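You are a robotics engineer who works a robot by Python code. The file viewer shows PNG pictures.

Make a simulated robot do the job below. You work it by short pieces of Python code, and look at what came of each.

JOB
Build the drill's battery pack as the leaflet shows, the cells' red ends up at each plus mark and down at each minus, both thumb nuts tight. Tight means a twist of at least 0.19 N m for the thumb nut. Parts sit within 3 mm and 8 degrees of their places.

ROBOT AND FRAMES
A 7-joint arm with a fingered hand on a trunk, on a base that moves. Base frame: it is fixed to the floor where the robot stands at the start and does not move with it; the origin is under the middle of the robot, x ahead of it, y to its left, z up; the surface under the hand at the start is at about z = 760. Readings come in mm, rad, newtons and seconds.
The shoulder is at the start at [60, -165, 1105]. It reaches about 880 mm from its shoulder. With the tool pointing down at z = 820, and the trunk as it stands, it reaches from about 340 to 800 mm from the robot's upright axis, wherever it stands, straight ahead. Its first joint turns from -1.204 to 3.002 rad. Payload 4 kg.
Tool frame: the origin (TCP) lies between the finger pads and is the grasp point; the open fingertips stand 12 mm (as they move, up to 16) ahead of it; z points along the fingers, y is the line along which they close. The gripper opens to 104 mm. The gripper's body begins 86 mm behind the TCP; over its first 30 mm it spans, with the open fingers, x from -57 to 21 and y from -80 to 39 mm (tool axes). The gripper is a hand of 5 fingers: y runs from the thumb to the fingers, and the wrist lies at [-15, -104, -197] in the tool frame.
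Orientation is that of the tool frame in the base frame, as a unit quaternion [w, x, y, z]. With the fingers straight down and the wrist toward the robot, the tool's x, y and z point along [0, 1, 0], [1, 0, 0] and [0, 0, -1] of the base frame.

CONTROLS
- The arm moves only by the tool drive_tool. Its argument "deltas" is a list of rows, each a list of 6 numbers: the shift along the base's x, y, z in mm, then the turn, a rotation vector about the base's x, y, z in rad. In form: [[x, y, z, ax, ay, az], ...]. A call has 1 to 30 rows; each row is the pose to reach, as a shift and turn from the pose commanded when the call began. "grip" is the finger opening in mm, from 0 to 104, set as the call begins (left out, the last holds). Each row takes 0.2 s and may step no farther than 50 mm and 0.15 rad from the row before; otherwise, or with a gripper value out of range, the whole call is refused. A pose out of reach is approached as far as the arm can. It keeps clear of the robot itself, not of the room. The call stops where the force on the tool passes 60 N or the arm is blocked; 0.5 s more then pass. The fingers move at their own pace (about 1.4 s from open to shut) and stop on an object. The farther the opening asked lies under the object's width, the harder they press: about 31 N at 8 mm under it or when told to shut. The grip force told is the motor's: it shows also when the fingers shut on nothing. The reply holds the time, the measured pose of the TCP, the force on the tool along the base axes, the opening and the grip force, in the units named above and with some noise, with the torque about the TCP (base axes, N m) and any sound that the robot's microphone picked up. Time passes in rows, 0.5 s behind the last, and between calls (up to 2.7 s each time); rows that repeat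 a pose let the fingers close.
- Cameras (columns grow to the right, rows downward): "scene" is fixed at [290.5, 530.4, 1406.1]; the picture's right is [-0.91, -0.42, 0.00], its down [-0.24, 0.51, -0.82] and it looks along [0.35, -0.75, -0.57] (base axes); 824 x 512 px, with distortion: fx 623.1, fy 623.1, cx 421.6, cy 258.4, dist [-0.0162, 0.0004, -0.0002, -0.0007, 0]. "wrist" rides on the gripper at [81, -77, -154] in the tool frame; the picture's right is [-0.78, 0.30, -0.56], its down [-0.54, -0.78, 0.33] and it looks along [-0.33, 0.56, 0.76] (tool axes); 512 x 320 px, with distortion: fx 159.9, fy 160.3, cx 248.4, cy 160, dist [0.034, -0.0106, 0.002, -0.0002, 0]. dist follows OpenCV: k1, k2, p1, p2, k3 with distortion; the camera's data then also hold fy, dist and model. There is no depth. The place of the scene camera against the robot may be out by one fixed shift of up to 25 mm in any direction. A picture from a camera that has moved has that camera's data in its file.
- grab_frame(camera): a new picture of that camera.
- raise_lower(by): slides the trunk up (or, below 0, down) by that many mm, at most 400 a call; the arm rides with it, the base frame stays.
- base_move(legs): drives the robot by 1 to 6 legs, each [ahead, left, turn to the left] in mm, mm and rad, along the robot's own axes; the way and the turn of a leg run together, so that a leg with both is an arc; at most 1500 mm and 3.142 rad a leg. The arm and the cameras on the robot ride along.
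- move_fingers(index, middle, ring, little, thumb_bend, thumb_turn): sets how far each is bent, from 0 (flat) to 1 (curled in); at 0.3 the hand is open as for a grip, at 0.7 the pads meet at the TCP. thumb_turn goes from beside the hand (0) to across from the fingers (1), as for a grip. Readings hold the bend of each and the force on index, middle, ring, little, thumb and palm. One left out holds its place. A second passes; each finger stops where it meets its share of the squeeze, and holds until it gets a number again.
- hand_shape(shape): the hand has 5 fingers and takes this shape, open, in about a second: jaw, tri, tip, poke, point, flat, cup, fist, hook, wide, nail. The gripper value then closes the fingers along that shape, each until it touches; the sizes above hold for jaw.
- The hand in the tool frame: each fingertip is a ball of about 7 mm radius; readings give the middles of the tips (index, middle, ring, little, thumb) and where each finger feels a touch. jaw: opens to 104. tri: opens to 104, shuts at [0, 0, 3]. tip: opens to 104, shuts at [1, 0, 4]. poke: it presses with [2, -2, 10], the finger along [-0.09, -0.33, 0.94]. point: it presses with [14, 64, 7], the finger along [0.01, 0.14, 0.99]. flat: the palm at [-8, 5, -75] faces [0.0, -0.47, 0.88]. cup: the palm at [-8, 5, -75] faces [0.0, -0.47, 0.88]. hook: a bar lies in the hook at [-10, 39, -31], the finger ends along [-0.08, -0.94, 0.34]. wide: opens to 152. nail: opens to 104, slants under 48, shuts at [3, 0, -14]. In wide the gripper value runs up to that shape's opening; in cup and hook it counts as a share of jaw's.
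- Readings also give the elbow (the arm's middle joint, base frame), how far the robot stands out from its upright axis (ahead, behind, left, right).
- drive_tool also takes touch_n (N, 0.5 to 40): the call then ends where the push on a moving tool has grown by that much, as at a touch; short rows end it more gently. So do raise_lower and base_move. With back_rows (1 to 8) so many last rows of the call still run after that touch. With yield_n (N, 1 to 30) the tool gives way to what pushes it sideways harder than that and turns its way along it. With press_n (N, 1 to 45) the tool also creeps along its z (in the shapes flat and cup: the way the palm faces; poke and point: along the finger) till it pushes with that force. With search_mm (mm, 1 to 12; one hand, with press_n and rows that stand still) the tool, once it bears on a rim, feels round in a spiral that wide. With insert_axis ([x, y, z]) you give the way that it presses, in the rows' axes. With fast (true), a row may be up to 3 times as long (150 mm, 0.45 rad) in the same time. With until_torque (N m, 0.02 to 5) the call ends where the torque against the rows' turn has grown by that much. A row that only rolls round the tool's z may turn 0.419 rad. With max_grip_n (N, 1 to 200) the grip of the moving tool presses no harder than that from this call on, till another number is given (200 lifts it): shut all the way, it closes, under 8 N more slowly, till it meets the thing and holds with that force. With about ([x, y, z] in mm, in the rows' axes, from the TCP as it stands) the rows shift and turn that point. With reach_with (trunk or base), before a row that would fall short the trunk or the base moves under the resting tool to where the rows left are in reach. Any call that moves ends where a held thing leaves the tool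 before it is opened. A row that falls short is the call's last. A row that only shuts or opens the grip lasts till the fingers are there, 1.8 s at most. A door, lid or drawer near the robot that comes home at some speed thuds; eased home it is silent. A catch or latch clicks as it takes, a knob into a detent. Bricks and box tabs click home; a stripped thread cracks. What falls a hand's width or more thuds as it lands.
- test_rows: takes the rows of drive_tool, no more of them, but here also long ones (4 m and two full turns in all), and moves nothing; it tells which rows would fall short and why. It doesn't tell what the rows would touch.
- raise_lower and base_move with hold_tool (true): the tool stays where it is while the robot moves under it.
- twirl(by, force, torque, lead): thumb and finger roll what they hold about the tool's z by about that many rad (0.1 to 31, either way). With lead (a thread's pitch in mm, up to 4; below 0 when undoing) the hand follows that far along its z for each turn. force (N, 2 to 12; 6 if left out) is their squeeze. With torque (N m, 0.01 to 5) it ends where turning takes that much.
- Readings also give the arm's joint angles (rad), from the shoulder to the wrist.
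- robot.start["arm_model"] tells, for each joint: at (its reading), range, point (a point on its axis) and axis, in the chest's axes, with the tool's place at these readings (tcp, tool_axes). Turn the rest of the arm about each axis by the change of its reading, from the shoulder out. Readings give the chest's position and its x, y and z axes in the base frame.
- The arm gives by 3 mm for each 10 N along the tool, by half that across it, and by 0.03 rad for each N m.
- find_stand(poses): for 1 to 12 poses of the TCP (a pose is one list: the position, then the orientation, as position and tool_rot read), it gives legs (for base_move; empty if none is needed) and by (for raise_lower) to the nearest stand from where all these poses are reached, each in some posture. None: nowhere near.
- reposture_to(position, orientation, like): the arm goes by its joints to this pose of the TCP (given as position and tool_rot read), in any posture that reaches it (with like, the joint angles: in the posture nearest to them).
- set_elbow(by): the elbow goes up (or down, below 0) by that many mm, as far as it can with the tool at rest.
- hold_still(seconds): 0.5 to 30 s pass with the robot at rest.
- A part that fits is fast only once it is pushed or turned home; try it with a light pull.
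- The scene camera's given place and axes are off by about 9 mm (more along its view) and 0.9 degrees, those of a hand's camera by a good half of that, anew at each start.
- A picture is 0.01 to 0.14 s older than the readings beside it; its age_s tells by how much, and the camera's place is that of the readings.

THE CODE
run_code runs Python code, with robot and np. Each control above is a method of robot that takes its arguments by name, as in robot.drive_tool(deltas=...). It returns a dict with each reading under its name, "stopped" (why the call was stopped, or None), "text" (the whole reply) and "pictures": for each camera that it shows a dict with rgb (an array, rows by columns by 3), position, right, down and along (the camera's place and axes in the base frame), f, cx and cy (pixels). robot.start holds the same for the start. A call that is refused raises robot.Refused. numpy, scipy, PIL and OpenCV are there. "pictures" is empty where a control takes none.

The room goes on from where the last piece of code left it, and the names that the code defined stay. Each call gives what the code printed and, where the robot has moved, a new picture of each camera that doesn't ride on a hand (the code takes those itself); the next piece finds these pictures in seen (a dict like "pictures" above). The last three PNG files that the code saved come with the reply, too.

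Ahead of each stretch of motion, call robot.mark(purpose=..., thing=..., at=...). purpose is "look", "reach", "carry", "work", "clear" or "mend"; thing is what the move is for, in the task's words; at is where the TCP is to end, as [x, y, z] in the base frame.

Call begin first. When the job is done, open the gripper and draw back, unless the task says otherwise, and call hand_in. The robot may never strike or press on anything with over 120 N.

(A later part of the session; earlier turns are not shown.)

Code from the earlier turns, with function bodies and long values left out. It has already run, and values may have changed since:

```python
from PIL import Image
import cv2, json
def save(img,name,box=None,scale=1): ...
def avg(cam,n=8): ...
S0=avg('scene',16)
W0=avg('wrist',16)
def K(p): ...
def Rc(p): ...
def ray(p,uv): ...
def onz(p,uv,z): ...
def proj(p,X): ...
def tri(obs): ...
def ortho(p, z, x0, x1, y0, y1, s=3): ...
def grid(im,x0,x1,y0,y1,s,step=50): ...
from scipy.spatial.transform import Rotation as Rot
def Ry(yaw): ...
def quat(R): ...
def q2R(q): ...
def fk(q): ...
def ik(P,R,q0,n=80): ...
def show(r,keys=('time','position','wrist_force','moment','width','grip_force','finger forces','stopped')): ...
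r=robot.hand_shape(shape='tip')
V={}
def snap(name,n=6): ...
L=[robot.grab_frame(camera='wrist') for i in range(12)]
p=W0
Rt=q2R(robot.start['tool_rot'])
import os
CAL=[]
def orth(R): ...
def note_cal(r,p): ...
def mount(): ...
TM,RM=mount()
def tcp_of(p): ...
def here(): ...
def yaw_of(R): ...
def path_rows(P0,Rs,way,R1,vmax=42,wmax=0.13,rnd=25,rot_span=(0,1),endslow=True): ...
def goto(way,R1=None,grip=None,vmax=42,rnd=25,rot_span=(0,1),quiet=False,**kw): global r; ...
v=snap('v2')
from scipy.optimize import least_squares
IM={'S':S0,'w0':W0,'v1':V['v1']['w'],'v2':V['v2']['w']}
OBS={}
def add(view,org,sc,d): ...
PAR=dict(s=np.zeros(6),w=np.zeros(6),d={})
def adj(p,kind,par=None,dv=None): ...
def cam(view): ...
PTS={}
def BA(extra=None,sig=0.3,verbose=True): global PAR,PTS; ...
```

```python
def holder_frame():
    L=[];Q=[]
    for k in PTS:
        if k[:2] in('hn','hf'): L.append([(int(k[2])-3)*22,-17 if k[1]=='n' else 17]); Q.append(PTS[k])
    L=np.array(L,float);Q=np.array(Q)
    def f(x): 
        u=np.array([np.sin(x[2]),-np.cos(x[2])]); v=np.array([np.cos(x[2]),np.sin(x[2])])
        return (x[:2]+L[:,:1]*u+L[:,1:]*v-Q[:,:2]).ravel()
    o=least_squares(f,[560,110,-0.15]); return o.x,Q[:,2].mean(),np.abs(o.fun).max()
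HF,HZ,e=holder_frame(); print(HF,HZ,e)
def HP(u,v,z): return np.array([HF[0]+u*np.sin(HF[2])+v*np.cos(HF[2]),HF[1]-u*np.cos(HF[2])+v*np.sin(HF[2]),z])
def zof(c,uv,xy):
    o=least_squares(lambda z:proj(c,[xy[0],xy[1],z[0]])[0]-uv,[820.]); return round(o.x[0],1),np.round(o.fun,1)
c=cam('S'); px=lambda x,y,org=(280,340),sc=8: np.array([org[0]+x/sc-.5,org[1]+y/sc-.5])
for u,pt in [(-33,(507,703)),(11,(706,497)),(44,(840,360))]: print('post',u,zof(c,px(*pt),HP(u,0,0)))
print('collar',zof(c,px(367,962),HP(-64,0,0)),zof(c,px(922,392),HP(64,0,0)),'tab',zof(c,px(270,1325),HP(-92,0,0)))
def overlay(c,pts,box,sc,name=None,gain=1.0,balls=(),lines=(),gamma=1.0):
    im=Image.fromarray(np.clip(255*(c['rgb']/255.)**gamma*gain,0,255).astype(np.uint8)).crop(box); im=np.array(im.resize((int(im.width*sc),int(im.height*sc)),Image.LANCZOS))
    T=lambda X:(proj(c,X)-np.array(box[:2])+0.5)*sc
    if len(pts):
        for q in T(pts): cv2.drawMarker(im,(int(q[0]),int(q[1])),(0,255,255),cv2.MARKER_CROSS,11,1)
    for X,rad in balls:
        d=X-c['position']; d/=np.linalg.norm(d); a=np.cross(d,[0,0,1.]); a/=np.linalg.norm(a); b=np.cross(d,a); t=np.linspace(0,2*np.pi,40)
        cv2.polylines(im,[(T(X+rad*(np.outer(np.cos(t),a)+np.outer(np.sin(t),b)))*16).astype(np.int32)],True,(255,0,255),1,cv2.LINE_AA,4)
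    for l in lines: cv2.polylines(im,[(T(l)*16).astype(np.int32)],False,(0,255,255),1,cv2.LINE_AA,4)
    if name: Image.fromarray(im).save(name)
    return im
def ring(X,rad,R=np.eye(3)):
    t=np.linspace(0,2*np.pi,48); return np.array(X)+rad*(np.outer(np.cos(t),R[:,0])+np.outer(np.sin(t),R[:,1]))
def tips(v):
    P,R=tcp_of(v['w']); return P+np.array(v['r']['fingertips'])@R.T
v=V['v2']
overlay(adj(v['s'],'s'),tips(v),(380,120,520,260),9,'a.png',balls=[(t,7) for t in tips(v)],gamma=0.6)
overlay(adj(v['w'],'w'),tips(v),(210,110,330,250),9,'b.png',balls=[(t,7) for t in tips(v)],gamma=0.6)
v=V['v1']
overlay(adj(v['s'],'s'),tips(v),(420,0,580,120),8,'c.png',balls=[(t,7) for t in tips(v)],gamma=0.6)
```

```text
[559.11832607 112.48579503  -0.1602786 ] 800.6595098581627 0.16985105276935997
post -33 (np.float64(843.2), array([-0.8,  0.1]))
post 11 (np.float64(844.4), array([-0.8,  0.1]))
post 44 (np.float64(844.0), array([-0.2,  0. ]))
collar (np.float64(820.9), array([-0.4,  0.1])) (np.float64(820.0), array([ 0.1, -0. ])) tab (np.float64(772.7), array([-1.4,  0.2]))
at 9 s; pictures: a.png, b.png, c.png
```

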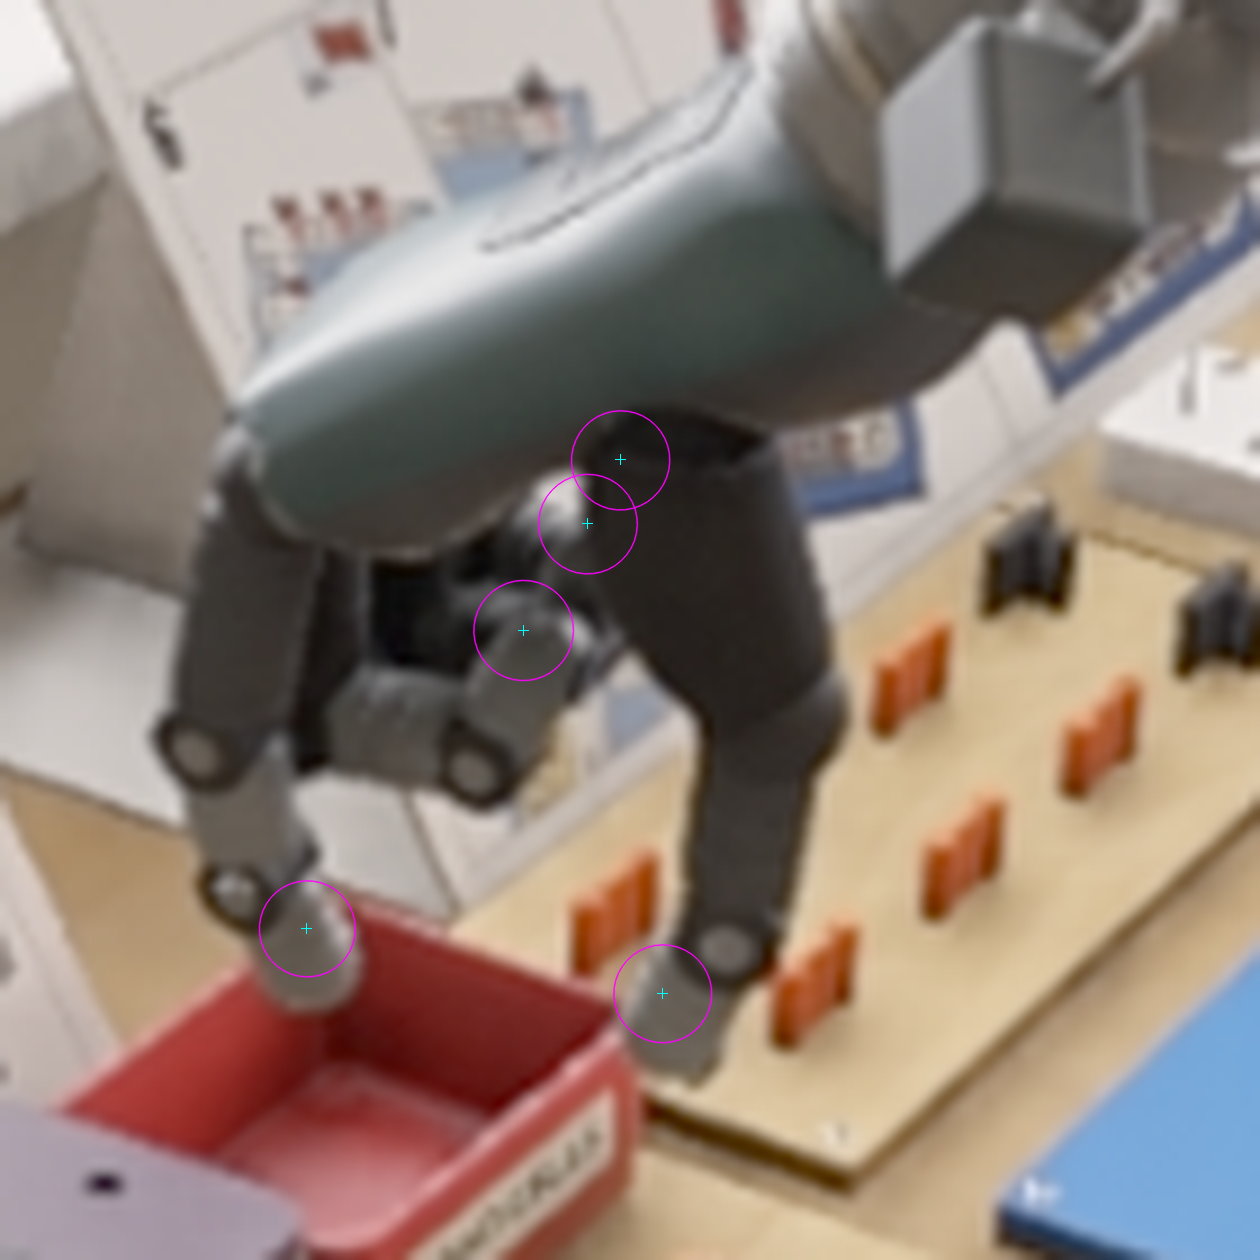

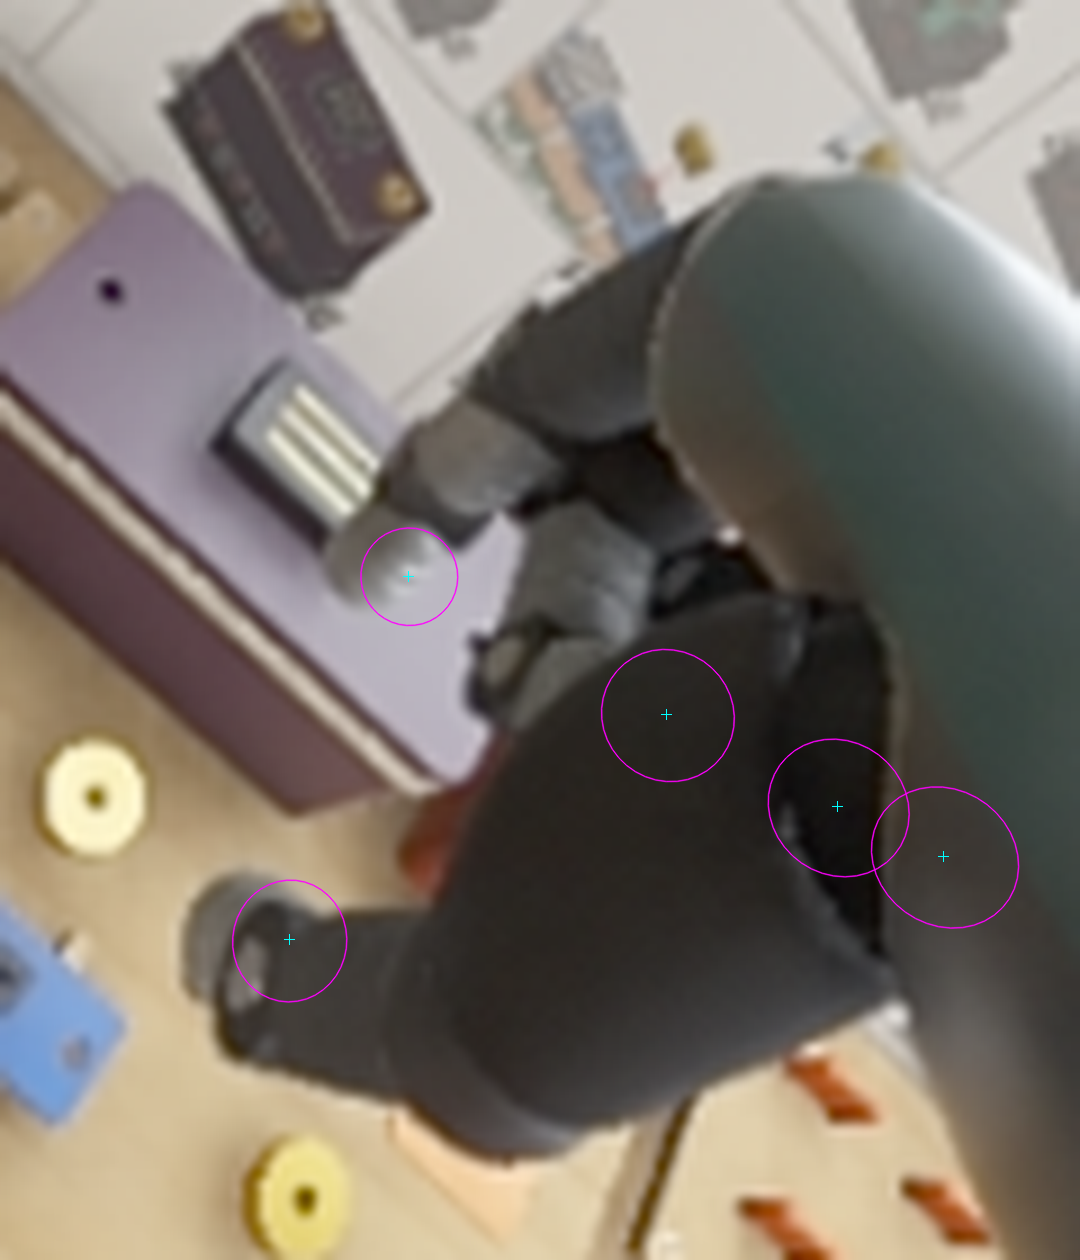

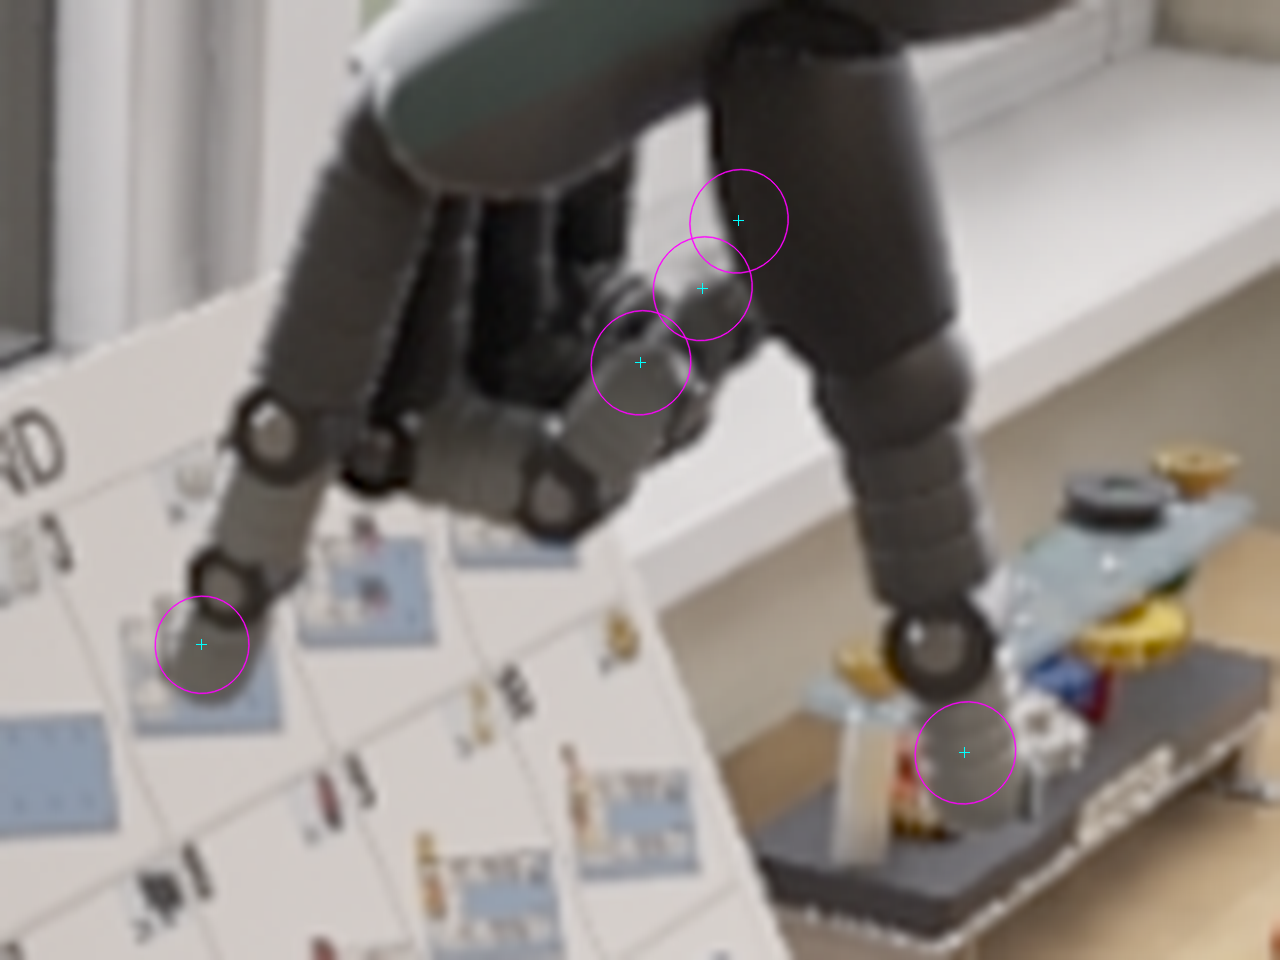

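```python
th=HF[2]
goto([[640,-20,925],[669,14,885]],Ry(th+np.pi/2),grip=28)
v=snap('v3'); save(v['w']['rgb'],'a.png',None,3)
print(r['fingertips'],r['joint angles'],r['chest position'])
IM['v3']=v['w']
overlay(adj(v['w'],'w'),list(PTS.values()),(0,0,512,320),3,'a.png',balls=[(t,7) for t in tips(v)],gamma=0.8)
overlay(adj(v['s'],'s'),tips(v),(270,230,400,380),9,'b.png',balls=[(t,7) for t in tips(v)],gamma=0.6)
```

```text
time 12.7 | position [667.4, 14.1, 884.6] | wrist_force [0.4, 0.5, 0.8] | moment [0.0, 0.01, -0.02] | width 26.3 | grip_force 0.1 | finger forces [0.0, 0.0, 0.1, 0.0, 0.0, 0.0] | stopped None
   tcp [670.2  17.4 883.9] err [ 1.2  3.4 -1.1] rot err [-0.0047 -0.0024  0.0001] rows 14
[[0.1, 20.1, 4.5], [-8.8, -3.4, -46.8], [-25.4, -6.8, -54.7], [-37.2, -9.0, -62.5], [0.0, -21.6, 2.3]] [0.421, 0.562, -0.328, 1.374, 1.241, -1.436, -1.267] [150.6, 211.1, 1336.0]
at 13 s; pictures: scene, a.png, b.png
```

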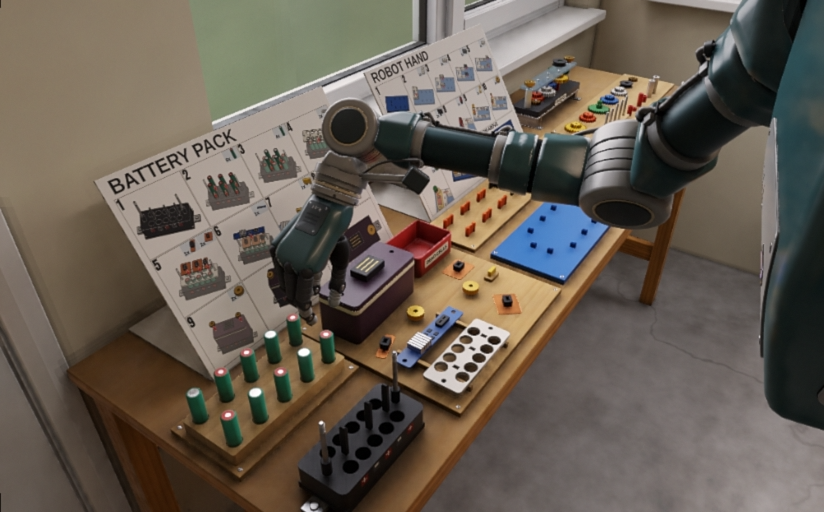

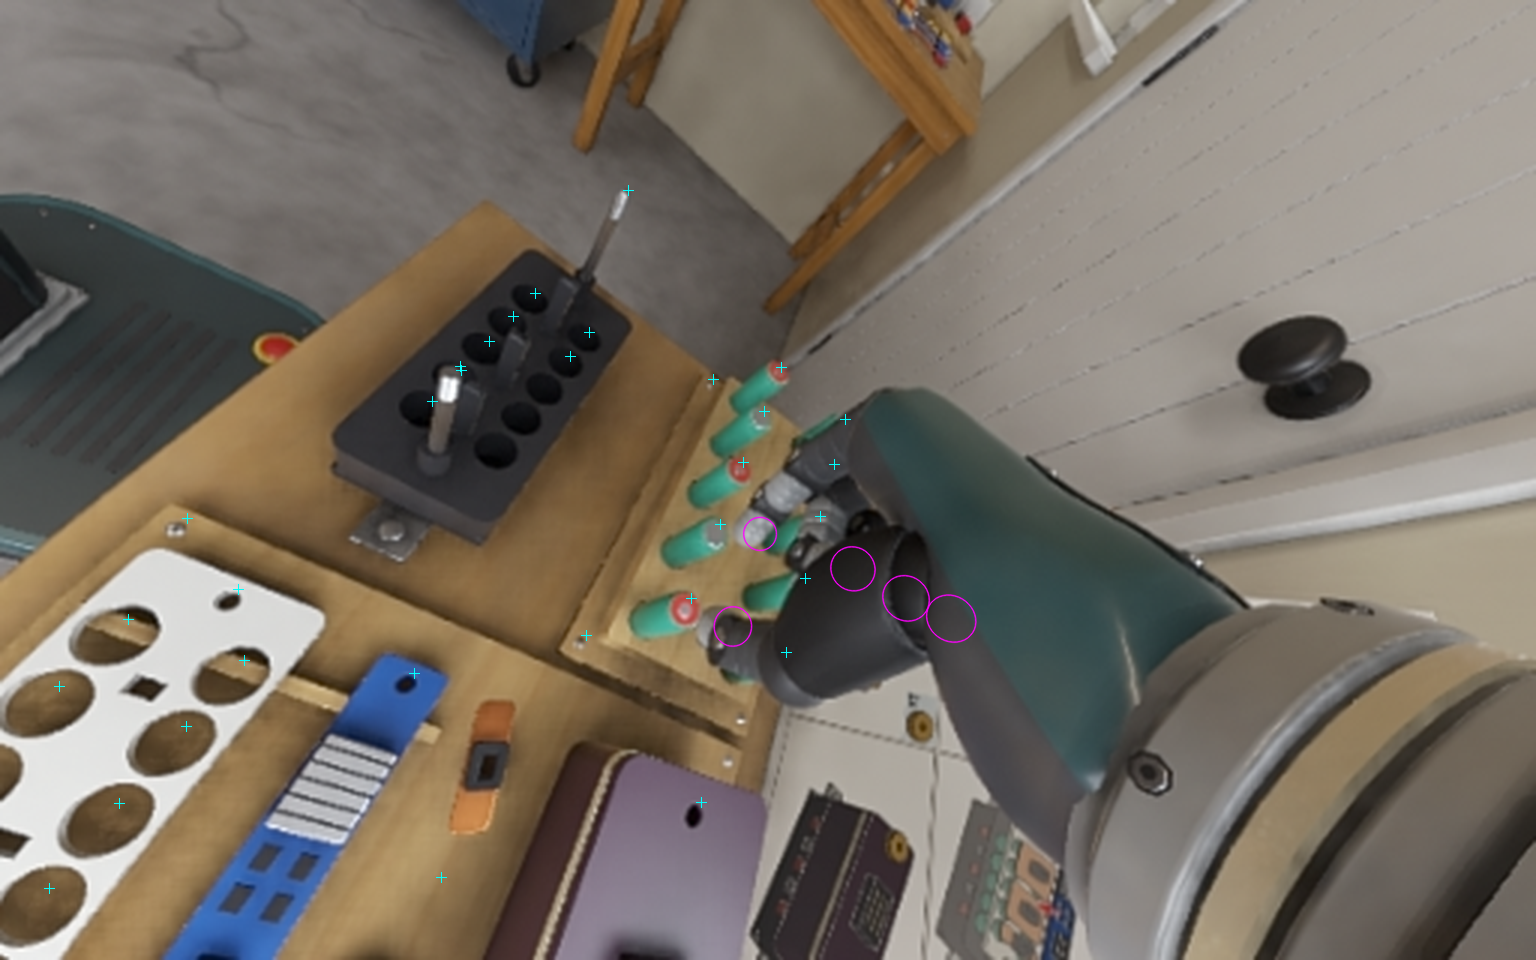

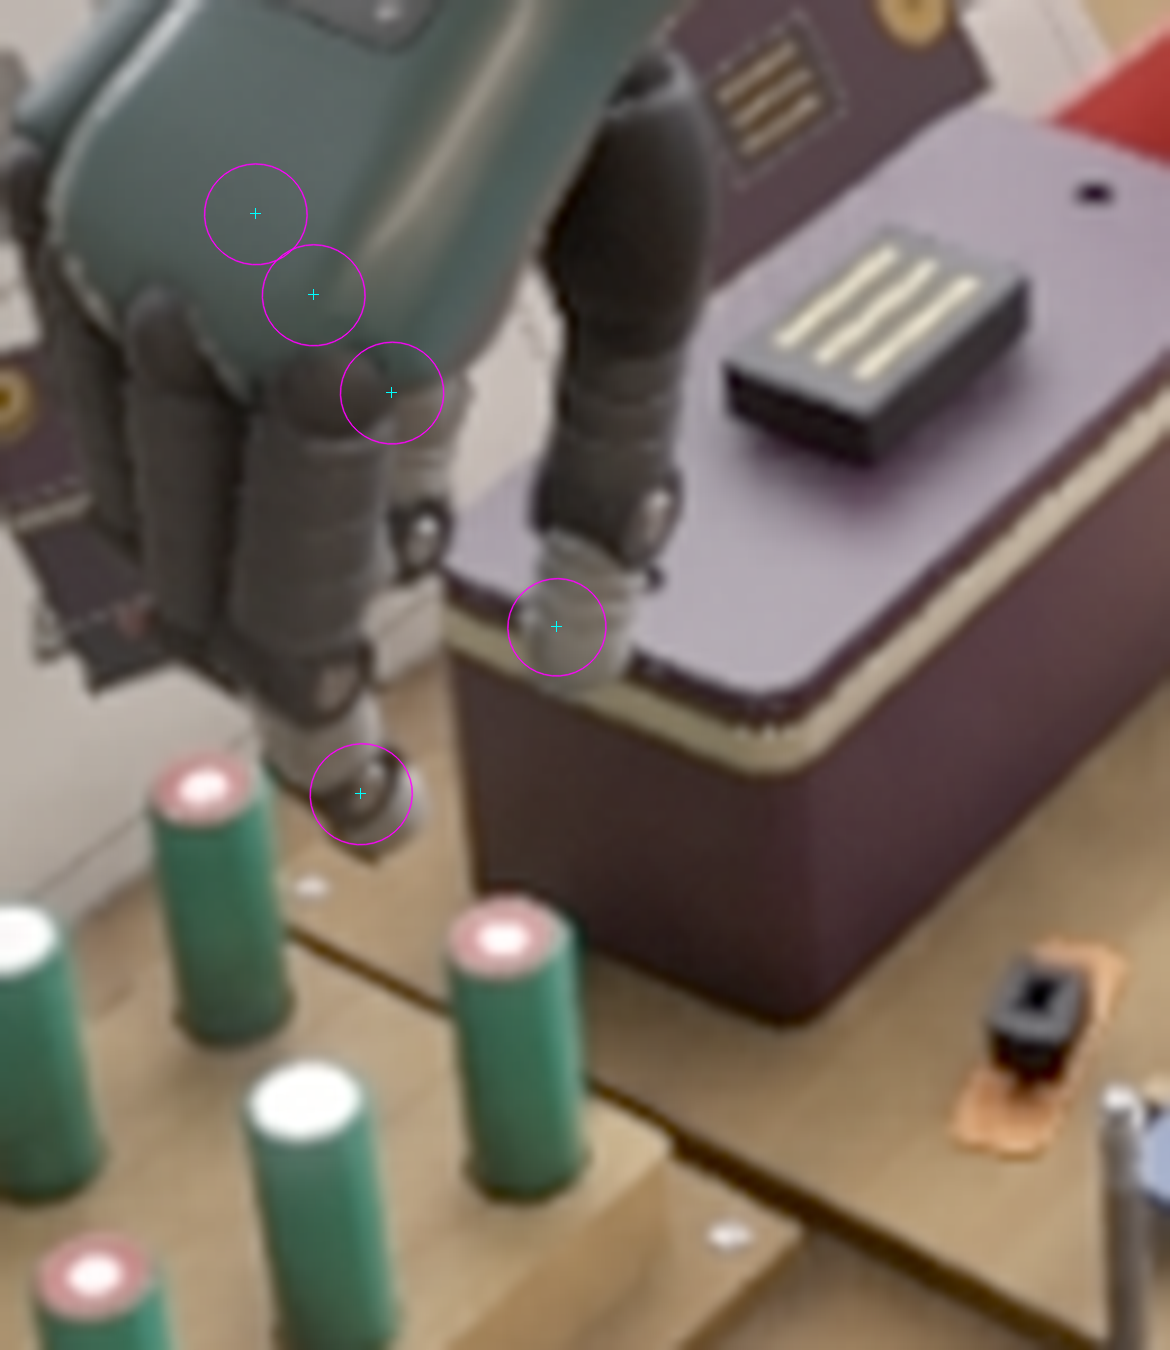

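```python
add('v3',(0,0),3,dict(hn1=(530,298),hf1=(583,337),hf2=(565,362),hf3=(544,389),hf4=(521,418),hf5=(496,450),cn1=(778,372),cn2=(760,418),cn3=(738,470),cn4=(714,533),cn5=(684,608),stL=(623,195),stR=(450,375),
  sL=(228,601),sn1=(115,634),sf1=(231,676),sf2=(173,743),sf3=(107,820),sn2=(47,703),sf4=(37,905),bL=(406,683),covL=(693,816),scrNL=(176,529),scr_rack=(579,644)))
BA()
for c in CAL: print(np.round((c[3]@RM.T).T@(c[2]-c[0]),1), np.round(Rot.from_matrix(c[1].T@c[3]@RM.T).as_rotvec(),4))
for k in ['cn5','cn1','cf1','hn1','hn5','stL','stR','sL','scrNL']: print(k,np.round(PTS[k],1))
```

```text
s [  6.1378  -8.1537 -23.3722  -0.0009   0.0032  -0.0027] 
w [ 2.2225 -2.1504  1.2655 -0.0033  0.0045  0.0014]
S rms 0.09 worst scr_rack 0.3 [0. 0. 0. 0. 0. 0.]
w0 rms 0.16 worst stR 0.5 [ 0.0571  0.0871  1.5918 -0.0025 -0.0001  0.0005]
v1 rms 0.16 worst stL 0.4 [ 0.3886 -0.06    0.1731 -0.0002 -0.0006  0.0004]
v2 rms 0.18 worst scr_rackL 0.6 [-0.407   0.0015 -0.7196  0.0003  0.0006 -0.    ]
v3 rms 0.18 worst stR 0.6 [ 0.0074  0.0581  0.354  -0.0001 -0.     -0.0005]
sd [3.2404 2.4253 4.6538 0.0025 0.0028 0.0054 2.3762 1.6011 3.1691 0.0034 0.0024 0.0042]
[  83.1  -78.6 -154.8] [-0.0005 -0.0002 -0.0006]
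[  84.4  -79.1 -154.4] [0.0005 0.0002 0.0006]
[  82.7  -76.  -154.9] [-0.0009 -0.0004 -0.0017]
[  81.6  -75.1 -153.9] [-0.0017 -0.0026  0.0021]
cn5 [671.6  11.  833.6]
cn1 [698.7 176.3 833.7]
cf1 [758.  166.9 833.8]
hn1 [551.7 156.3 798.9]
hn5 [537.5  69.2 798.9]
stL [571.8 171.9 878.4]
stR [551.4  45.8 878.7]
sL [515.9 -24.1 782.1]
scrNL [486.   -2.7 767.8]
at 13 s; pictures: none, as the robot has not moved
```

```python
TM=np.array([81,-77,-154.]); _,RM=mount()
ims=[]
for n in ['v1','v2','v3']:
    v=V[n]; c=adj(v['w'],'w'); T=tips(v)
    row=[]
    for i in (0,4):
        q=proj(c,T[i])[0].round().astype(int); row.append(overlay(c,[T[i]],(q[0]-16,q[1]-16,q[0]+16,q[1]+16),11,balls=[(T[i],7)],gamma=0.6))
    c=adj(v['s'],'s')
    for i in (0,4):
        q=proj(c,T[i])[0].round().astype(int); row.append(overlay(c,[T[i]],(q[0]-16,q[1]-16,q[0]+16,q[1]+16),11,balls=[(T[i],7)],gamma=0.6))
    ims.append(np.hstack(row))
save(np.vstack(ims),'a.png')
print(here())
```

```text
(array([666.97914779,  15.99276797, 884.41433827]), array([[-0.98720535,  0.15944659,  0.00154628],
       [ 0.15943659,  0.98719427, -0.00523914],
       [-0.00236184, -0.00492557, -0.99998508]]))
at 13 s; pictures: a.png
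```

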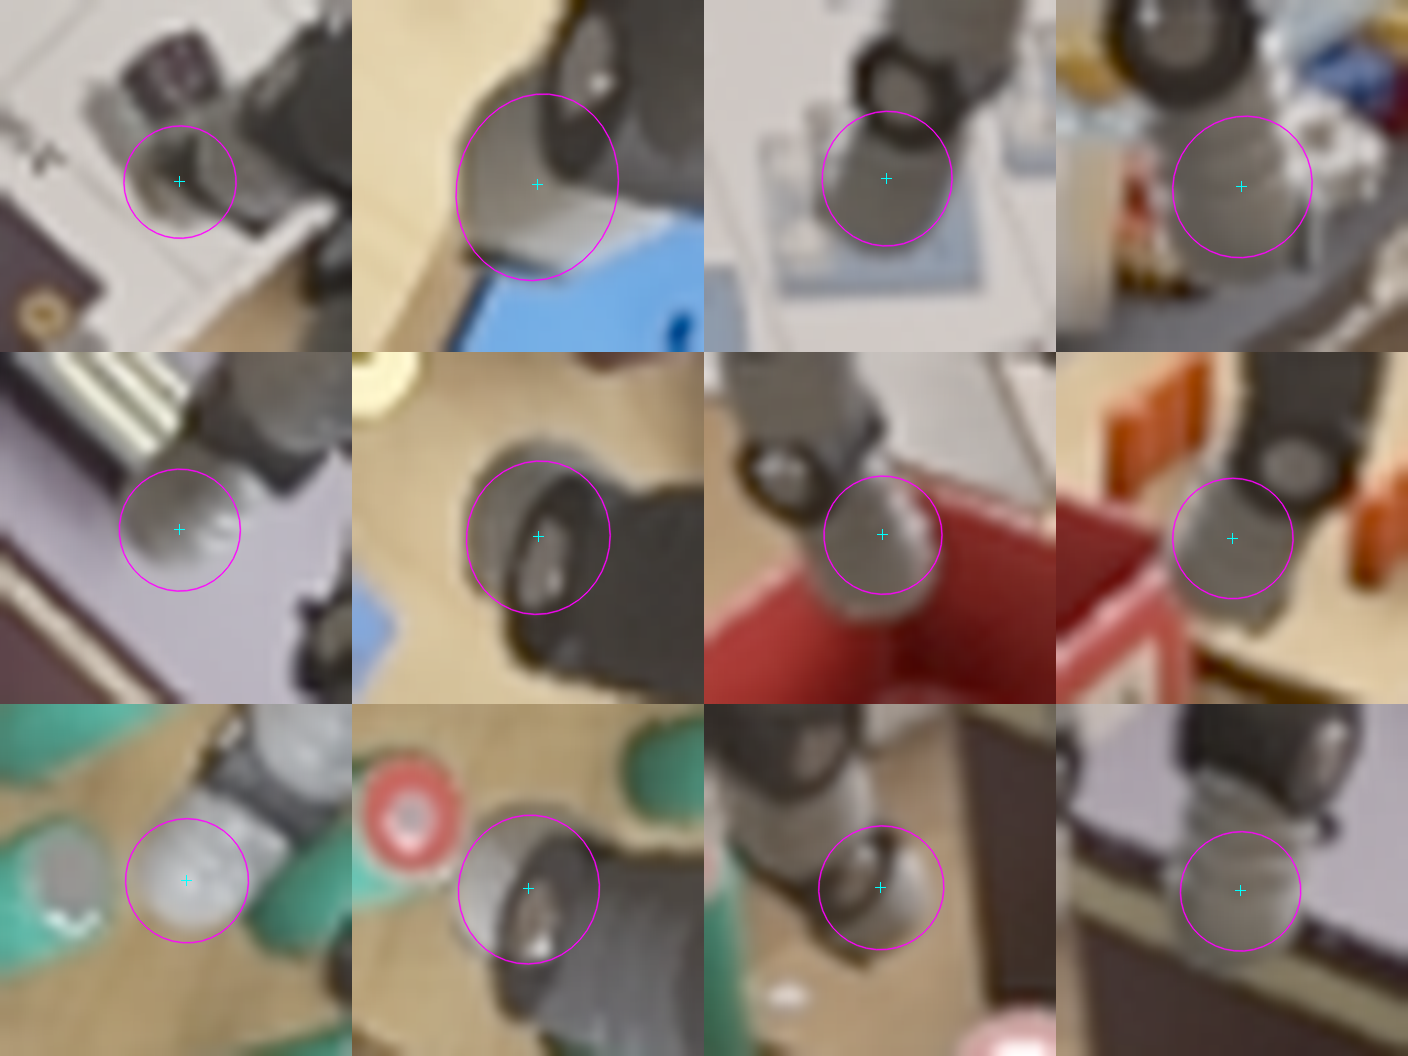

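```python
def in_tool(v,uv,xt):
    c=adj(v['s'],'s'); P,R=tcp_of(v['w']); d=R.T@ray(c,uv)[0]; o=R.T@(c['position']-P)
    return np.round(o+d*(xt-o[0])/d[0],1)
v=V['v2']
for n,pt,xt in [('iPIP',(200,750),12),('iDIP',(235,890),9),('tIP',(727,948),8),('mDIP',(477,768),-3),('mPIP',(310,740),-5),('tMCP',(770,720),0),('iMCP',(250,480),12),('tCMC',(680,450),0)]:
    print('w40',n,in_tool(v,px(*pt,(380,120),9),xt))
v=V['v1']
for n,pt,xt in [('iPIP',(268,435),14),('iDIP',(225,588),10),('tIP',(938,650),8),('mDIP',(557,495),-3),('mPIP',(377,457),-2)]:
    print('w102',n,in_tool(v,px(*pt,(420,0),8),xt))
v=V['v3']
for n,pt,xt in [('iPIP',(338,680),12),('iDIP',(368,790),9),('tIP',(655,515),8),('mDIP',(420,540),-3)]:
    print('w26',n,in_tool(v,px(*pt,(270,230),9),xt))
HF,HZ,e=holder_frame(); th=HF[2]; print(HF,HZ,e)
```

```text
w40 iPIP [ 12.   39.  -32.5]
w40 iDIP [ 9.  35.1 -8.8]
w40 tIP [  8.  -37.5 -13.5]
w40 mDIP [ -3.    3.  -28.5]
w40 mPIP [ -5.   28.7 -27.1]
w40 tMCP [  0.  -39.9 -45.8]
w40 iMCP [ 12.   31.2 -75.8]
w40 tCMC [  0.  -25.6 -84.2]
w102 iPIP [ 14.   44.4 -33.9]
w102 iDIP [10.  52.  -9.9]
w102 tIP [  8.  -53.3 -15.2]
w102 mDIP [ -3.    6.8 -25.7]
w102 mPIP [ -2.   33.9 -27.9]
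w26 iPIP [ 12.   37.4 -33.6]
w26 iDIP [ 9.  31.9 -9.4]
w26 tIP [  8.  -30.2 -16.5]
w26 mDIP [ -3.    5.2 -29.8]
[561.30028065 109.88435555  -0.16248392] 798.9470693915152 0.2850452225444542
at 13 s; pictures: none, as the robot has not moved
```

```python
def hand_model(w):
    h=w/2
    idx=[((0,h+6.3,4.5),7),((1,h*0.6+23,-9),7.5),((4,34.5+h*0.2,-33),8.5),((6,30,-76),11)]
    thu=[((0,-h-7.8,2.3),7.5),((0,-h*0.9-18.5,-16.5),8.5),((0,-33-h*0.35,-46),12),((0,-25,-84),18)]
    mid=[((-11,28,-76),10),((-11,29,-27),8.5),((-10,3,-28.5),7.5),((-9,-3.4,-47),7)]
    rin=[((-27,26,-78),10),((-27,27,-33),8.5),((-26,2,-35),7.5),((-25,-7,-55),7)]
    lit=[((-44,20,-82),10),((-42,20,-47),8),((-39,0,-45),7),((-36,-9,-62),7)]
    P=[];Rr=[]
    for ch in (idx,thu,mid,rin,lit):
        for (a,ra),(b,rb) in zip(ch[:-1],ch[1:]):
            for t in np.linspace(0,1,9): P.append(np.array(a)*(1-t)+np.array(b)*t); Rr.append(ra*(1-t)+rb*t)
    return np.array(P),np.array(Rr)
def d_cyl(X,c,rad,top):
    a=np.maximum(np.linalg.norm(X[:,:2]-np.array(c)[:2],axis=1)-rad,0); b=np.maximum(X[:,2]-top,0); return np.hypot(a,b)
def d_box(X,c,yaw,hu,hv,top):
    d=X[:,:2]-np.array(c)[:2]; u=d@[np.sin(yaw),-np.cos(yaw)]; v=d@[np.cos(yaw),np.sin(yaw)]
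    return np.sqrt(np.maximum(abs(u)-hu,0)**2+np.maximum(abs(v)-hv,0)**2+np.maximum(X[:,2]-top,0)**2)
def clear(P,R,w,obs):
    H,Rr=hand_model(w); X=P+H@R.T
    return min((f(X)-Rr).min() for f in obs)
def holder_obs(cells,ztop=834):
    o=[lambda X,u=u:d_cyl(X,HP(u,0,0),3,878.5) for u in(-64,64)]+[lambda X,u=u:d_box(X,HP(u,0,0),th,2,5,842.5) for u in(-33,11,44)]
    return o+[lambda X,c=c:d_cyl(X,HP(c[0],c[1],0),9,ztop) for c in cells]
yaws=np.radians(np.arange(-30,121,10))
print('deg      ',' '.join('%5d'%round(np.degrees(y)) for y in yaws))
order=[(0,17),(0,-17),(44,17),(44,-17),(-44,17),(-44,-17),(22,17),(22,-17),(-22,17),(-22,-17)]
for i,h in enumerate(order):
    for z in (830,840,848):
        print('%4d %4d'%h,' '.join('%5.1f'%min(clear(HP(h[0],h[1],z),Ry(th+y),w,holder_obs(order[:i])) for w in (18,25)) for y in yaws),z)
print('rack')
cells=[k for k in PTS if k[:2] in('cn','cf')]
for k in ['cn5','cn3','cf5','cf3']:
    obs=[lambda X,c=PTS[j]:d_cyl(X,c,9,c[2]) for j in cells if j!=k]+[lambda X:d_box(X,(PTS['covL']+PTS['covR'])/2,-0.113,78,36,840)]
    print(k,'     ',' '.join('%5.1f'%clear(PTS[k]-[0,0,4.5],Ry(th+y),28,obs) for y in yaws))
```

```text
deg         -30   -20   -10     0    10    20    30    40    50    60    70    80    90   100   110   120
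   0   17   8.5   7.2   4.4   0.9  -3.1  -7.2  -8.2  -7.8  -6.7  -3.7  -0.7   2.2   2.8  -2.4  -5.6  -3.1 830
   0   17   9.9   7.2   4.4   1.2  -2.7  -6.5  -7.8  -7.8  -6.7  -3.7  -0.7   2.2   4.8   0.7  -1.0   0.5 840
   0   17  10.2   7.6   4.8   2.1  -1.2  -3.7  -4.3  -4.3  -4.1  -2.4   0.1   2.8   5.5   5.3   4.3   5.3 848
   0  -17  -7.3  -5.8  -7.2  -7.3  -6.5  -2.9   1.6   1.7  -1.9  -4.4  -4.8   0.2   5.1   2.2  -0.7  -3.7 830
   0  -17  -7.2  -5.8  -1.8  -1.4  -0.7   1.1   3.8   5.0   2.0  -0.2  -0.9   1.9   5.1   2.2  -0.7  -3.7 840
   0  -17  -6.0  -4.2  -1.2   2.1   4.7   5.8   7.6   9.4   6.9   4.9   4.4   5.8   5.5   2.8   0.1  -2.4 848
  44   17  -7.2  -5.1  -6.6  -8.0  -6.6  -3.8  -2.6  -7.1  -9.4  -6.8  -2.3  -0.1  -0.7  -2.4  -5.6  -3.1 830
  44   17  -5.3  -3.8  -6.6  -7.8  -6.6  -3.8  -2.6  -7.1  -9.4  -6.8  -2.3   2.1   4.8   0.7  -1.0   0.5 840
  44   17  -1.7  -2.6  -4.2  -4.3  -4.2  -2.6  -2.6  -7.1  -9.4  -6.8  -2.3   2.1   6.1   5.3   4.3   5.1 848
  44  -17  -8.4  -8.2  -7.2  -7.3  -7.0  -7.9  -7.6  -7.5  -7.3  -5.3  -4.8  -0.1  -0.7   0.7  -2.3  -6.8 830
  44  -17  -8.4  -8.2  -6.3  -7.2  -7.0  -7.9  -7.6  -7.5  -5.5  -1.5  -0.9   1.9   6.0   2.1  -2.3  -6.8 840
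  44  -17  -8.4  -8.2  -5.8  -6.0  -5.8  -4.1  -3.7  -3.0  -1.9   1.6   4.4   5.8   6.1   2.1  -2.3  -6.8 848
 -44   17  -2.6   1.8   4.4   0.9  -3.1  -7.2  -8.2  -7.8  -6.7  -3.7  -0.7   2.2   2.2   1.7  -2.1  -6.5 830
 -44   17  -2.6   1.8   4.4   1.3  -2.7  -6.5  -7.8  -7.8  -6.7  -3.7  -0.7   2.2   5.1   2.4  -2.0  -6.5 840
 -44   17  -2.6   1.8   4.8   2.1  -1.2  -3.7  -4.3  -4.3  -4.1  -2.4   0.1   2.8   5.5   2.4  -2.0  -6.5 848
 -44  -17  -7.3  -5.8  -7.2  -7.3  -6.5  -2.9  -2.3  -6.8  -7.5  -5.2  -8.4  -8.2  -4.7  -4.7  -7.0  -7.8 830
 -44  -17  -7.2  -5.8  -1.8  -1.4  -0.7   1.1  -2.3  -6.8  -7.5  -5.2  -8.4  -8.2  -4.7  -4.7  -7.0  -7.8 840
 -44  -17  -6.0  -4.2  -1.2   2.1   4.7   2.1  -2.3  -6.8  -7.5  -5.2  -8.4  -8.2  -4.7  -3.4  -4.4  -4.1 848
  22   17  -8.2  -7.2  -3.1   0.9   3.4   0.6  -1.8  -6.1  -8.2  -8.2  -7.8  -7.8  -7.8  -7.8  -7.8  -5.7 830
  22   17  -7.8  -6.5  -2.7   1.3   4.4   4.2   0.5  -2.7  -5.1  -7.0  -5.5  -5.5  -5.5  -5.5  -5.5  -4.5 840
  22   17  -4.3  -3.7  -1.2   2.1   4.8   5.9   2.9   0.2  -2.0  -3.1  -1.6   0.8   2.5   2.5  -0.0  -2.7 848
  22  -17  -3.1  -4.3  -7.2  -8.0  -6.6  -6.9  -7.3  -7.1  -5.9  -5.7  -7.8  -7.8  -7.8  -7.8  -7.8  -8.2 830
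  22  -17  -2.8  -4.2  -0.8  -1.4  -2.7  -6.5  -7.2  -7.1  -5.9  -4.5  -5.5  -5.5  -5.5  -5.5  -5.5  -7.0 840
  22  -17  -2.2  -3.4   0.6   2.1  -1.2  -4.2  -6.0  -6.0  -5.3  -2.7  -0.0   2.5   2.5   0.8  -1.6  -3.1 848
 -22   17  -8.2  -7.2  -3.1   0.9   3.4   0.6  -0.7  -0.4  -2.4  -5.7  -7.8  -7.8  -7.8  -7.8  -7.8  -5.7 830
 -22   17  -7.8  -6.5  -2.7   1.2   4.4   5.1   3.6   1.0  -1.6  -4.5  -5.5  -5.5  -5.5  -5.5  -5.5  -4.5 840
 -22   17  -4.3  -3.7  -1.2   2.1   4.8   7.6   7.2   5.4   3.8   2.7   2.5   2.5   2.5  -1.9  -2.3  -2.7 848
 -22  -17  -3.1  -4.2  -7.2  -7.3  -6.5  -6.9  -7.3  -7.1  -5.9  -5.7  -7.8  -7.8  -7.8  -7.8  -7.8  -5.7 830
 -22  -17   3.5   0.8  -0.8  -1.4  -2.7  -6.5  -7.2  -7.1  -5.9  -4.5  -5.5  -5.5  -5.5  -5.5  -5.5  -4.5 840
 -22  -17   7.2   5.8   4.7   2.1  -1.2  -4.2  -6.0  -6.0  -5.3  -2.7  -1.1   2.5   2.5   0.6  -3.4  -2.2 848
rack
cn5        19.2  15.5  13.2  12.6  13.9  16.9  19.7  14.8   9.7   4.7   0.3  -2.8  -3.5  -1.9   1.8   6.5
cn3        19.6  15.8  13.5  12.9  14.1  17.0  19.8  14.9   9.8   4.8   0.4  -2.6  -3.3  -1.6   2.1   6.3
cf5        19.7  18.0  15.6  14.8  15.6  18.0  19.8  15.0   9.9   4.9   0.4  -2.6  -3.3  -1.7   2.0   6.7
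cf3        19.7  18.3  15.9  15.0  15.8  18.1  19.9  15.1  10.0   4.9   0.5  -2.5  -3.3  -1.7   1.9   6.6
at 13 s; pictures: none, as the robot has not moved
```

```python
print('deg      ',' '.join('%5d'%round(np.degrees(y)) for y in yaws))
order=[(0,-17),(44,-17),(44,17),(-44,-17),(-44,17),(0,17),(-22,-17),(-22,17),(22,-17),(22,17)]
for i,h in enumerate(order):
    for z in (831,838,846):
        print('%4d %4d'%h,' '.join('%5.1f'%min(clear(HP(h[0],h[1],z),Ry(th+y),w,holder_obs(order[:i])) for w in (18,24)) for y in yaws),z)
```

```text
deg         -30   -20   -10     0    10    20    30    40    50    60    70    80    90   100   110   120
   0  -17  -7.3  -5.7  -1.7   2.0   4.7   7.2   7.0   2.2  -1.3  -4.2  -4.6   0.3   5.1   2.2  -0.7  -3.7 831
   0  -17  -7.3  -5.7  -1.7   2.0   4.7   7.2   8.6   4.2   1.0  -1.2  -1.9   1.3   5.1   2.2  -0.7  -3.7 838
   0  -17  -7.0  -4.6  -1.3   2.0   4.7   7.2   9.7   8.4   5.9   3.9   3.3   5.0   5.1   2.3  -0.5  -3.4 846
  44  -17  -8.4  -8.2  -6.3  -7.2  -7.0  -7.9  -7.6  -7.5  -7.3  -5.0  -4.6   0.3   0.2   1.5  -2.3  -6.8 831
  44  -17  -8.4  -8.2  -6.3  -7.2  -7.0  -7.9  -7.6  -7.5  -6.2  -2.4  -1.9   1.3   4.9   2.1  -2.3  -6.8 838
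  44  -17  -8.4  -8.2  -6.3  -7.0  -6.3  -6.1  -5.7  -5.0  -3.3   0.8   3.3   5.0   6.1   2.1  -2.3  -6.8 846
  44   17  -7.2  -4.6  -6.6  -8.0  -6.6  -3.8  -2.6  -7.1  -9.4  -6.8  -2.3   2.1   3.0  -2.3  -5.3  -2.8 831
  44   17  -5.9  -3.8  -6.6  -7.8  -6.6  -3.8  -2.6  -7.1  -9.4  -6.8  -2.3   2.1   4.3  -0.1  -2.1  -0.5 838
  44   17  -3.0  -3.6  -6.0  -6.3  -6.0  -3.6  -2.6  -7.1  -9.4  -6.8  -2.3   2.1   6.1   4.4   3.2   4.4 846
 -44  -17  -7.3  -5.7  -1.7   2.0   4.7   1.5  -2.3  -6.8  -7.5  -5.2  -8.4  -8.2  -4.7  -4.7  -7.0  -7.8 831
 -44  -17  -7.3  -5.7  -1.7   2.0   4.7   2.1  -2.3  -6.8  -7.5  -5.2  -8.4  -8.2  -4.7  -4.7  -7.0  -7.8 838
 -44  -17  -7.0  -4.6  -1.3   2.0   4.7   2.1  -2.3  -6.8  -7.5  -5.2  -8.4  -8.2  -4.7  -4.4  -6.2  -6.1 846
 -44   17  -2.6  -2.1  -4.6  -5.5  -4.6  -7.2  -8.1  -7.8  -6.7  -3.7  -0.7   2.2   5.1   1.8  -2.0  -6.5 831
 -44   17  -2.6   0.4  -1.4  -2.0  -2.8  -6.8  -7.8  -7.8  -6.7  -3.7  -0.7   2.2   5.1   2.4  -2.0  -6.5 838
 -44   17  -2.6   1.8   3.9   1.6  -1.8  -5.0  -6.3  -6.3  -5.8  -3.4  -0.5   2.3   5.1   2.4  -2.0  -6.5 846
   0   17   1.3  -2.1  -4.6  -5.5  -4.6  -7.2  -8.1  -7.8  -6.7  -3.7  -0.7   0.8   0.2  -2.3  -5.3  -2.8 831
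   0   17   3.2   0.4  -1.4  -2.0  -2.8  -6.8  -7.8  -7.8  -6.7  -3.7  -0.7   2.2   4.3  -0.1  -2.1  -0.5 838
   0   17   6.8   5.0   3.9   1.6  -1.8  -5.0  -6.3  -6.3  -5.8  -3.4  -0.5   2.3   5.1   4.4   3.2   4.4 846
 -22  -17  -2.2  -0.3   3.2   1.2  -2.9  -6.9  -7.3  -7.1  -6.0  -5.7  -7.8  -7.8  -7.8  -7.8  -7.8  -5.7 831
 -22  -17   2.4   3.7   4.7   1.2  -2.9  -6.9  -7.3  -7.1  -6.0  -5.0  -7.0  -7.0  -7.0  -7.0  -7.0  -5.0 838
 -22  -17   5.9   7.2   4.7   1.8  -1.6  -4.8  -7.0  -7.0  -6.0  -3.2  -1.4   0.5   0.5   0.3  -4.0  -2.7 846
 -22   17  -8.1  -7.2  -4.6  -5.5  -4.6  -2.1   0.1   0.5  -2.4  -5.7  -7.8  -7.8  -7.8  -7.8  -7.8  -5.7 831
 -22   17  -7.8  -6.8  -2.8  -2.0  -1.4   0.4   3.2   0.7  -2.1  -5.0  -7.0  -7.0  -7.0  -7.0  -7.0  -5.0 838
 -22   17  -6.3  -5.0  -1.8   1.6   3.9   5.0   5.9   3.9   2.1   0.8   0.5   0.5   0.5  -2.3  -2.8  -3.2 846
  22  -17  -2.9  -4.3  -5.6  -8.0  -6.6  -6.9  -7.3  -7.1  -6.0  -5.7  -7.8  -7.8  -7.8  -7.8  -7.8  -8.1 831
  22  -17  -2.8  -4.2  -1.1  -1.8  -2.9  -6.9  -7.3  -7.1  -6.0  -5.0  -7.0  -7.0  -7.0  -7.0  -7.0  -7.5 838
  22  -17  -2.7  -4.0   0.2   1.8  -1.6  -4.8  -7.0  -7.0  -6.0  -3.0  -0.1   0.5   0.5   0.4  -2.2  -3.8 846
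  22   17  -8.1  -7.2  -4.6  -5.5  -4.6  -2.1  -1.6  -5.5  -8.0  -8.1  -7.8  -7.8  -7.8  -7.8  -7.8  -5.7 831
  22   17  -7.8  -6.8  -2.8  -2.0  -1.4   0.4   0.2  -3.0  -5.8  -7.5  -7.0  -7.0  -7.0  -7.0  -7.0  -5.0 838
  22   17  -6.3  -5.0  -1.8   1.6   3.9   5.0   2.5  -0.2  -2.5  -3.8  -2.2   0.4   0.5   0.5  -0.3  -3.2 846
at 13 s; pictures: none, as the robot has not moved
```

```python
def deg(a): return Ry(th+np.radians(a))
def close(n=12,grip=0,rows=1,**kw):
    global r
    r=robot.drive_tool(deltas=[[0,0,0,0,0,0]]*rows,grip=grip,max_grip_n=n,**kw); show(r); print('   tips',r['fingertips'][0],r['fingertips'][4])
R=deg(42); G=PTS['cn5']-[0,0,4.0]+R@[0,0.6,0]
robot.mark(purpose='reach',thing='cell (red end up)',at=G.tolist())
goto([G+[0,0,22],G],R,grip=34,vmax=25,rot_span=(0,0.6),rnd=10)
v=snap('g1a')
c=adj(v['w'],'w'); a=overlay(c,[PTS['cn5']],(200,140,300,240),7,balls=[(t,7) for t in tips(v)[[0,4]]],lines=[ring(PTS['cn5'],9)],gamma=0.7)
c=adj(v['s'],'s'); b=overlay(c,[PTS['cn5']],(280,280,380,380),7,balls=[(t,7) for t in tips(v)[[0,4]]],lines=[ring(PTS['cn5'],9)],gamma=0.7)
save(np.hstack([a,b]),'a.png')
```

```text
time 15.8 | position [671.7, 11.6, 830.1] | wrist_force [-0.2, 0.0, -0.4] | moment [0.01, 0.02, 0.02] | width 33.2 | grip_force 0.0 | finger forces [0.0, 0.0, 0.0, 0.1, 0.1, 0.0] | stopped None
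   tcp [671.1  13.2 829.6] err [-1.   1.9 -0.1] rot err [ 0.0032 -0.0004  0.0027] rows 14
at 16 s; pictures: scene, a.png
```

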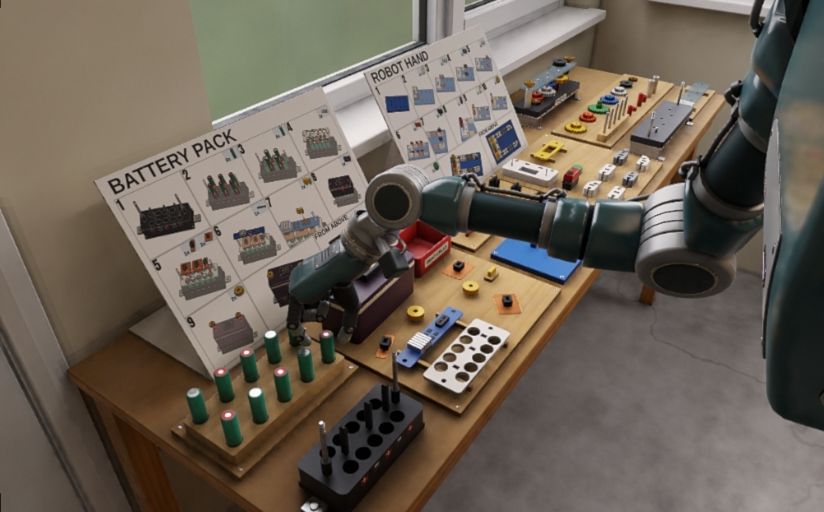

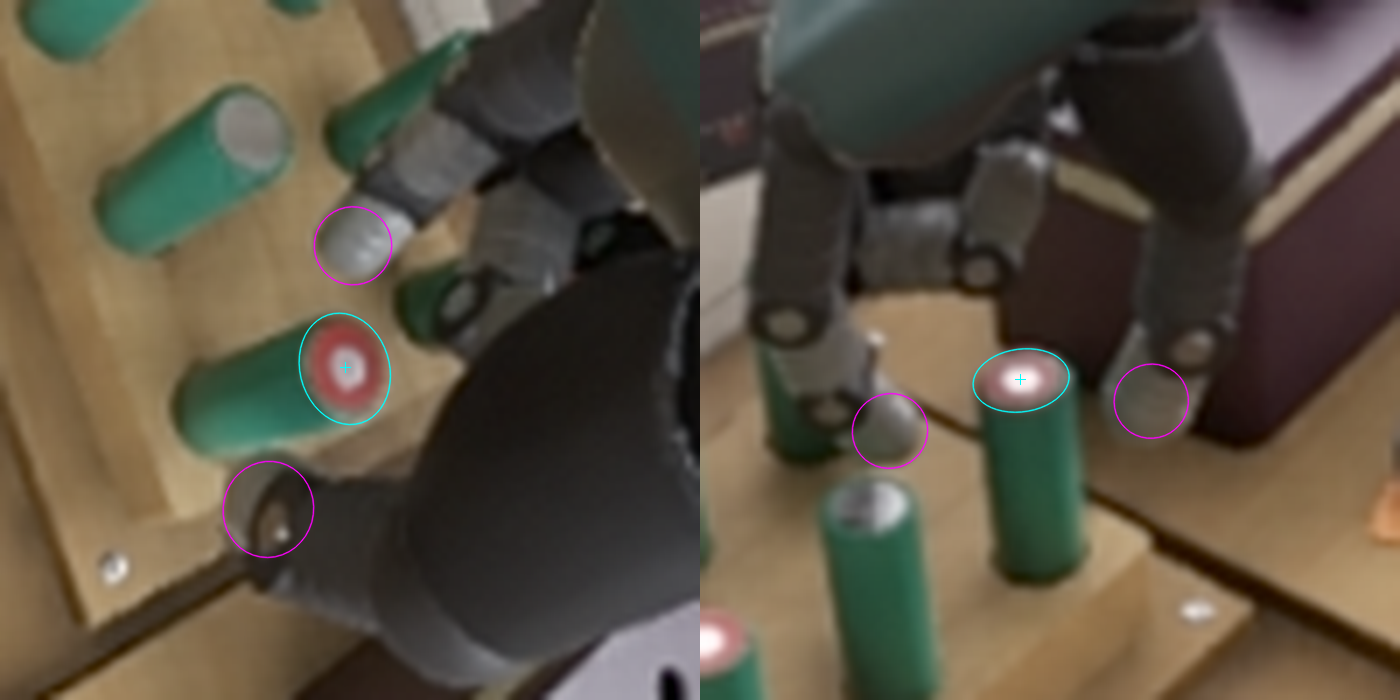

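```python
goto(G,R)
close(12)
v=snap('g1b')
c=adj(v['w'],'w'); a=overlay(c,[PTS['cn5']],(200,140,300,240),7,balls=[(t,7) for t in tips(v)[[0,4]]],lines=[ring(PTS['cn5'],9)],gamma=0.7)
c=adj(v['s'],'s'); b=overlay(c,[PTS['cn5']],(280,280,380,380),7,balls=[(t,7) for t in tips(v)[[0,4]]],lines=[ring(PTS['cn5'],9)],gamma=0.7)
save(np.hstack([a,b]),'a.png'); print(here()[0])
```

```text
time 16.4 | position [673.0, 9.5, 831.1] | wrist_force [0.1, 0.1, 0.4] | moment [-0.01, -0.01, 0.0] | width 33.2 | grip_force 0.1 | finger forces [0.1, 0.1, 0.1, 0.0, 0.1, 0.0] | stopped None
   tcp [673.1  10.1 829.4] err [ 1.  -1.2 -0.2] rot err [ 0.0015  0.0007 -0.0002] rows 1
time 18.1 | position [672.8, 7.9, 829.7] | wrist_force [-0.2, 0.5, -0.4] | moment [0.02, -0.01, 0.0] | width 13.0 | grip_force 12.3 | finger forces [11.2, 0.1, 0.1, 0.0, 11.2, 0.1] | stopped None
   >> mean force: [-0.1, -0.07, 0.18] / touch: [[0.3, 9.0, 4.3], -, -, -, [1.0, -9.0, 3.0]]
   tips [1.6, 12.9, 4.2] [-0.1, -14.1, 3.3]
[672.22889024   9.80371091 829.58857626]
at 18 s; pictures: scene, a.png
```

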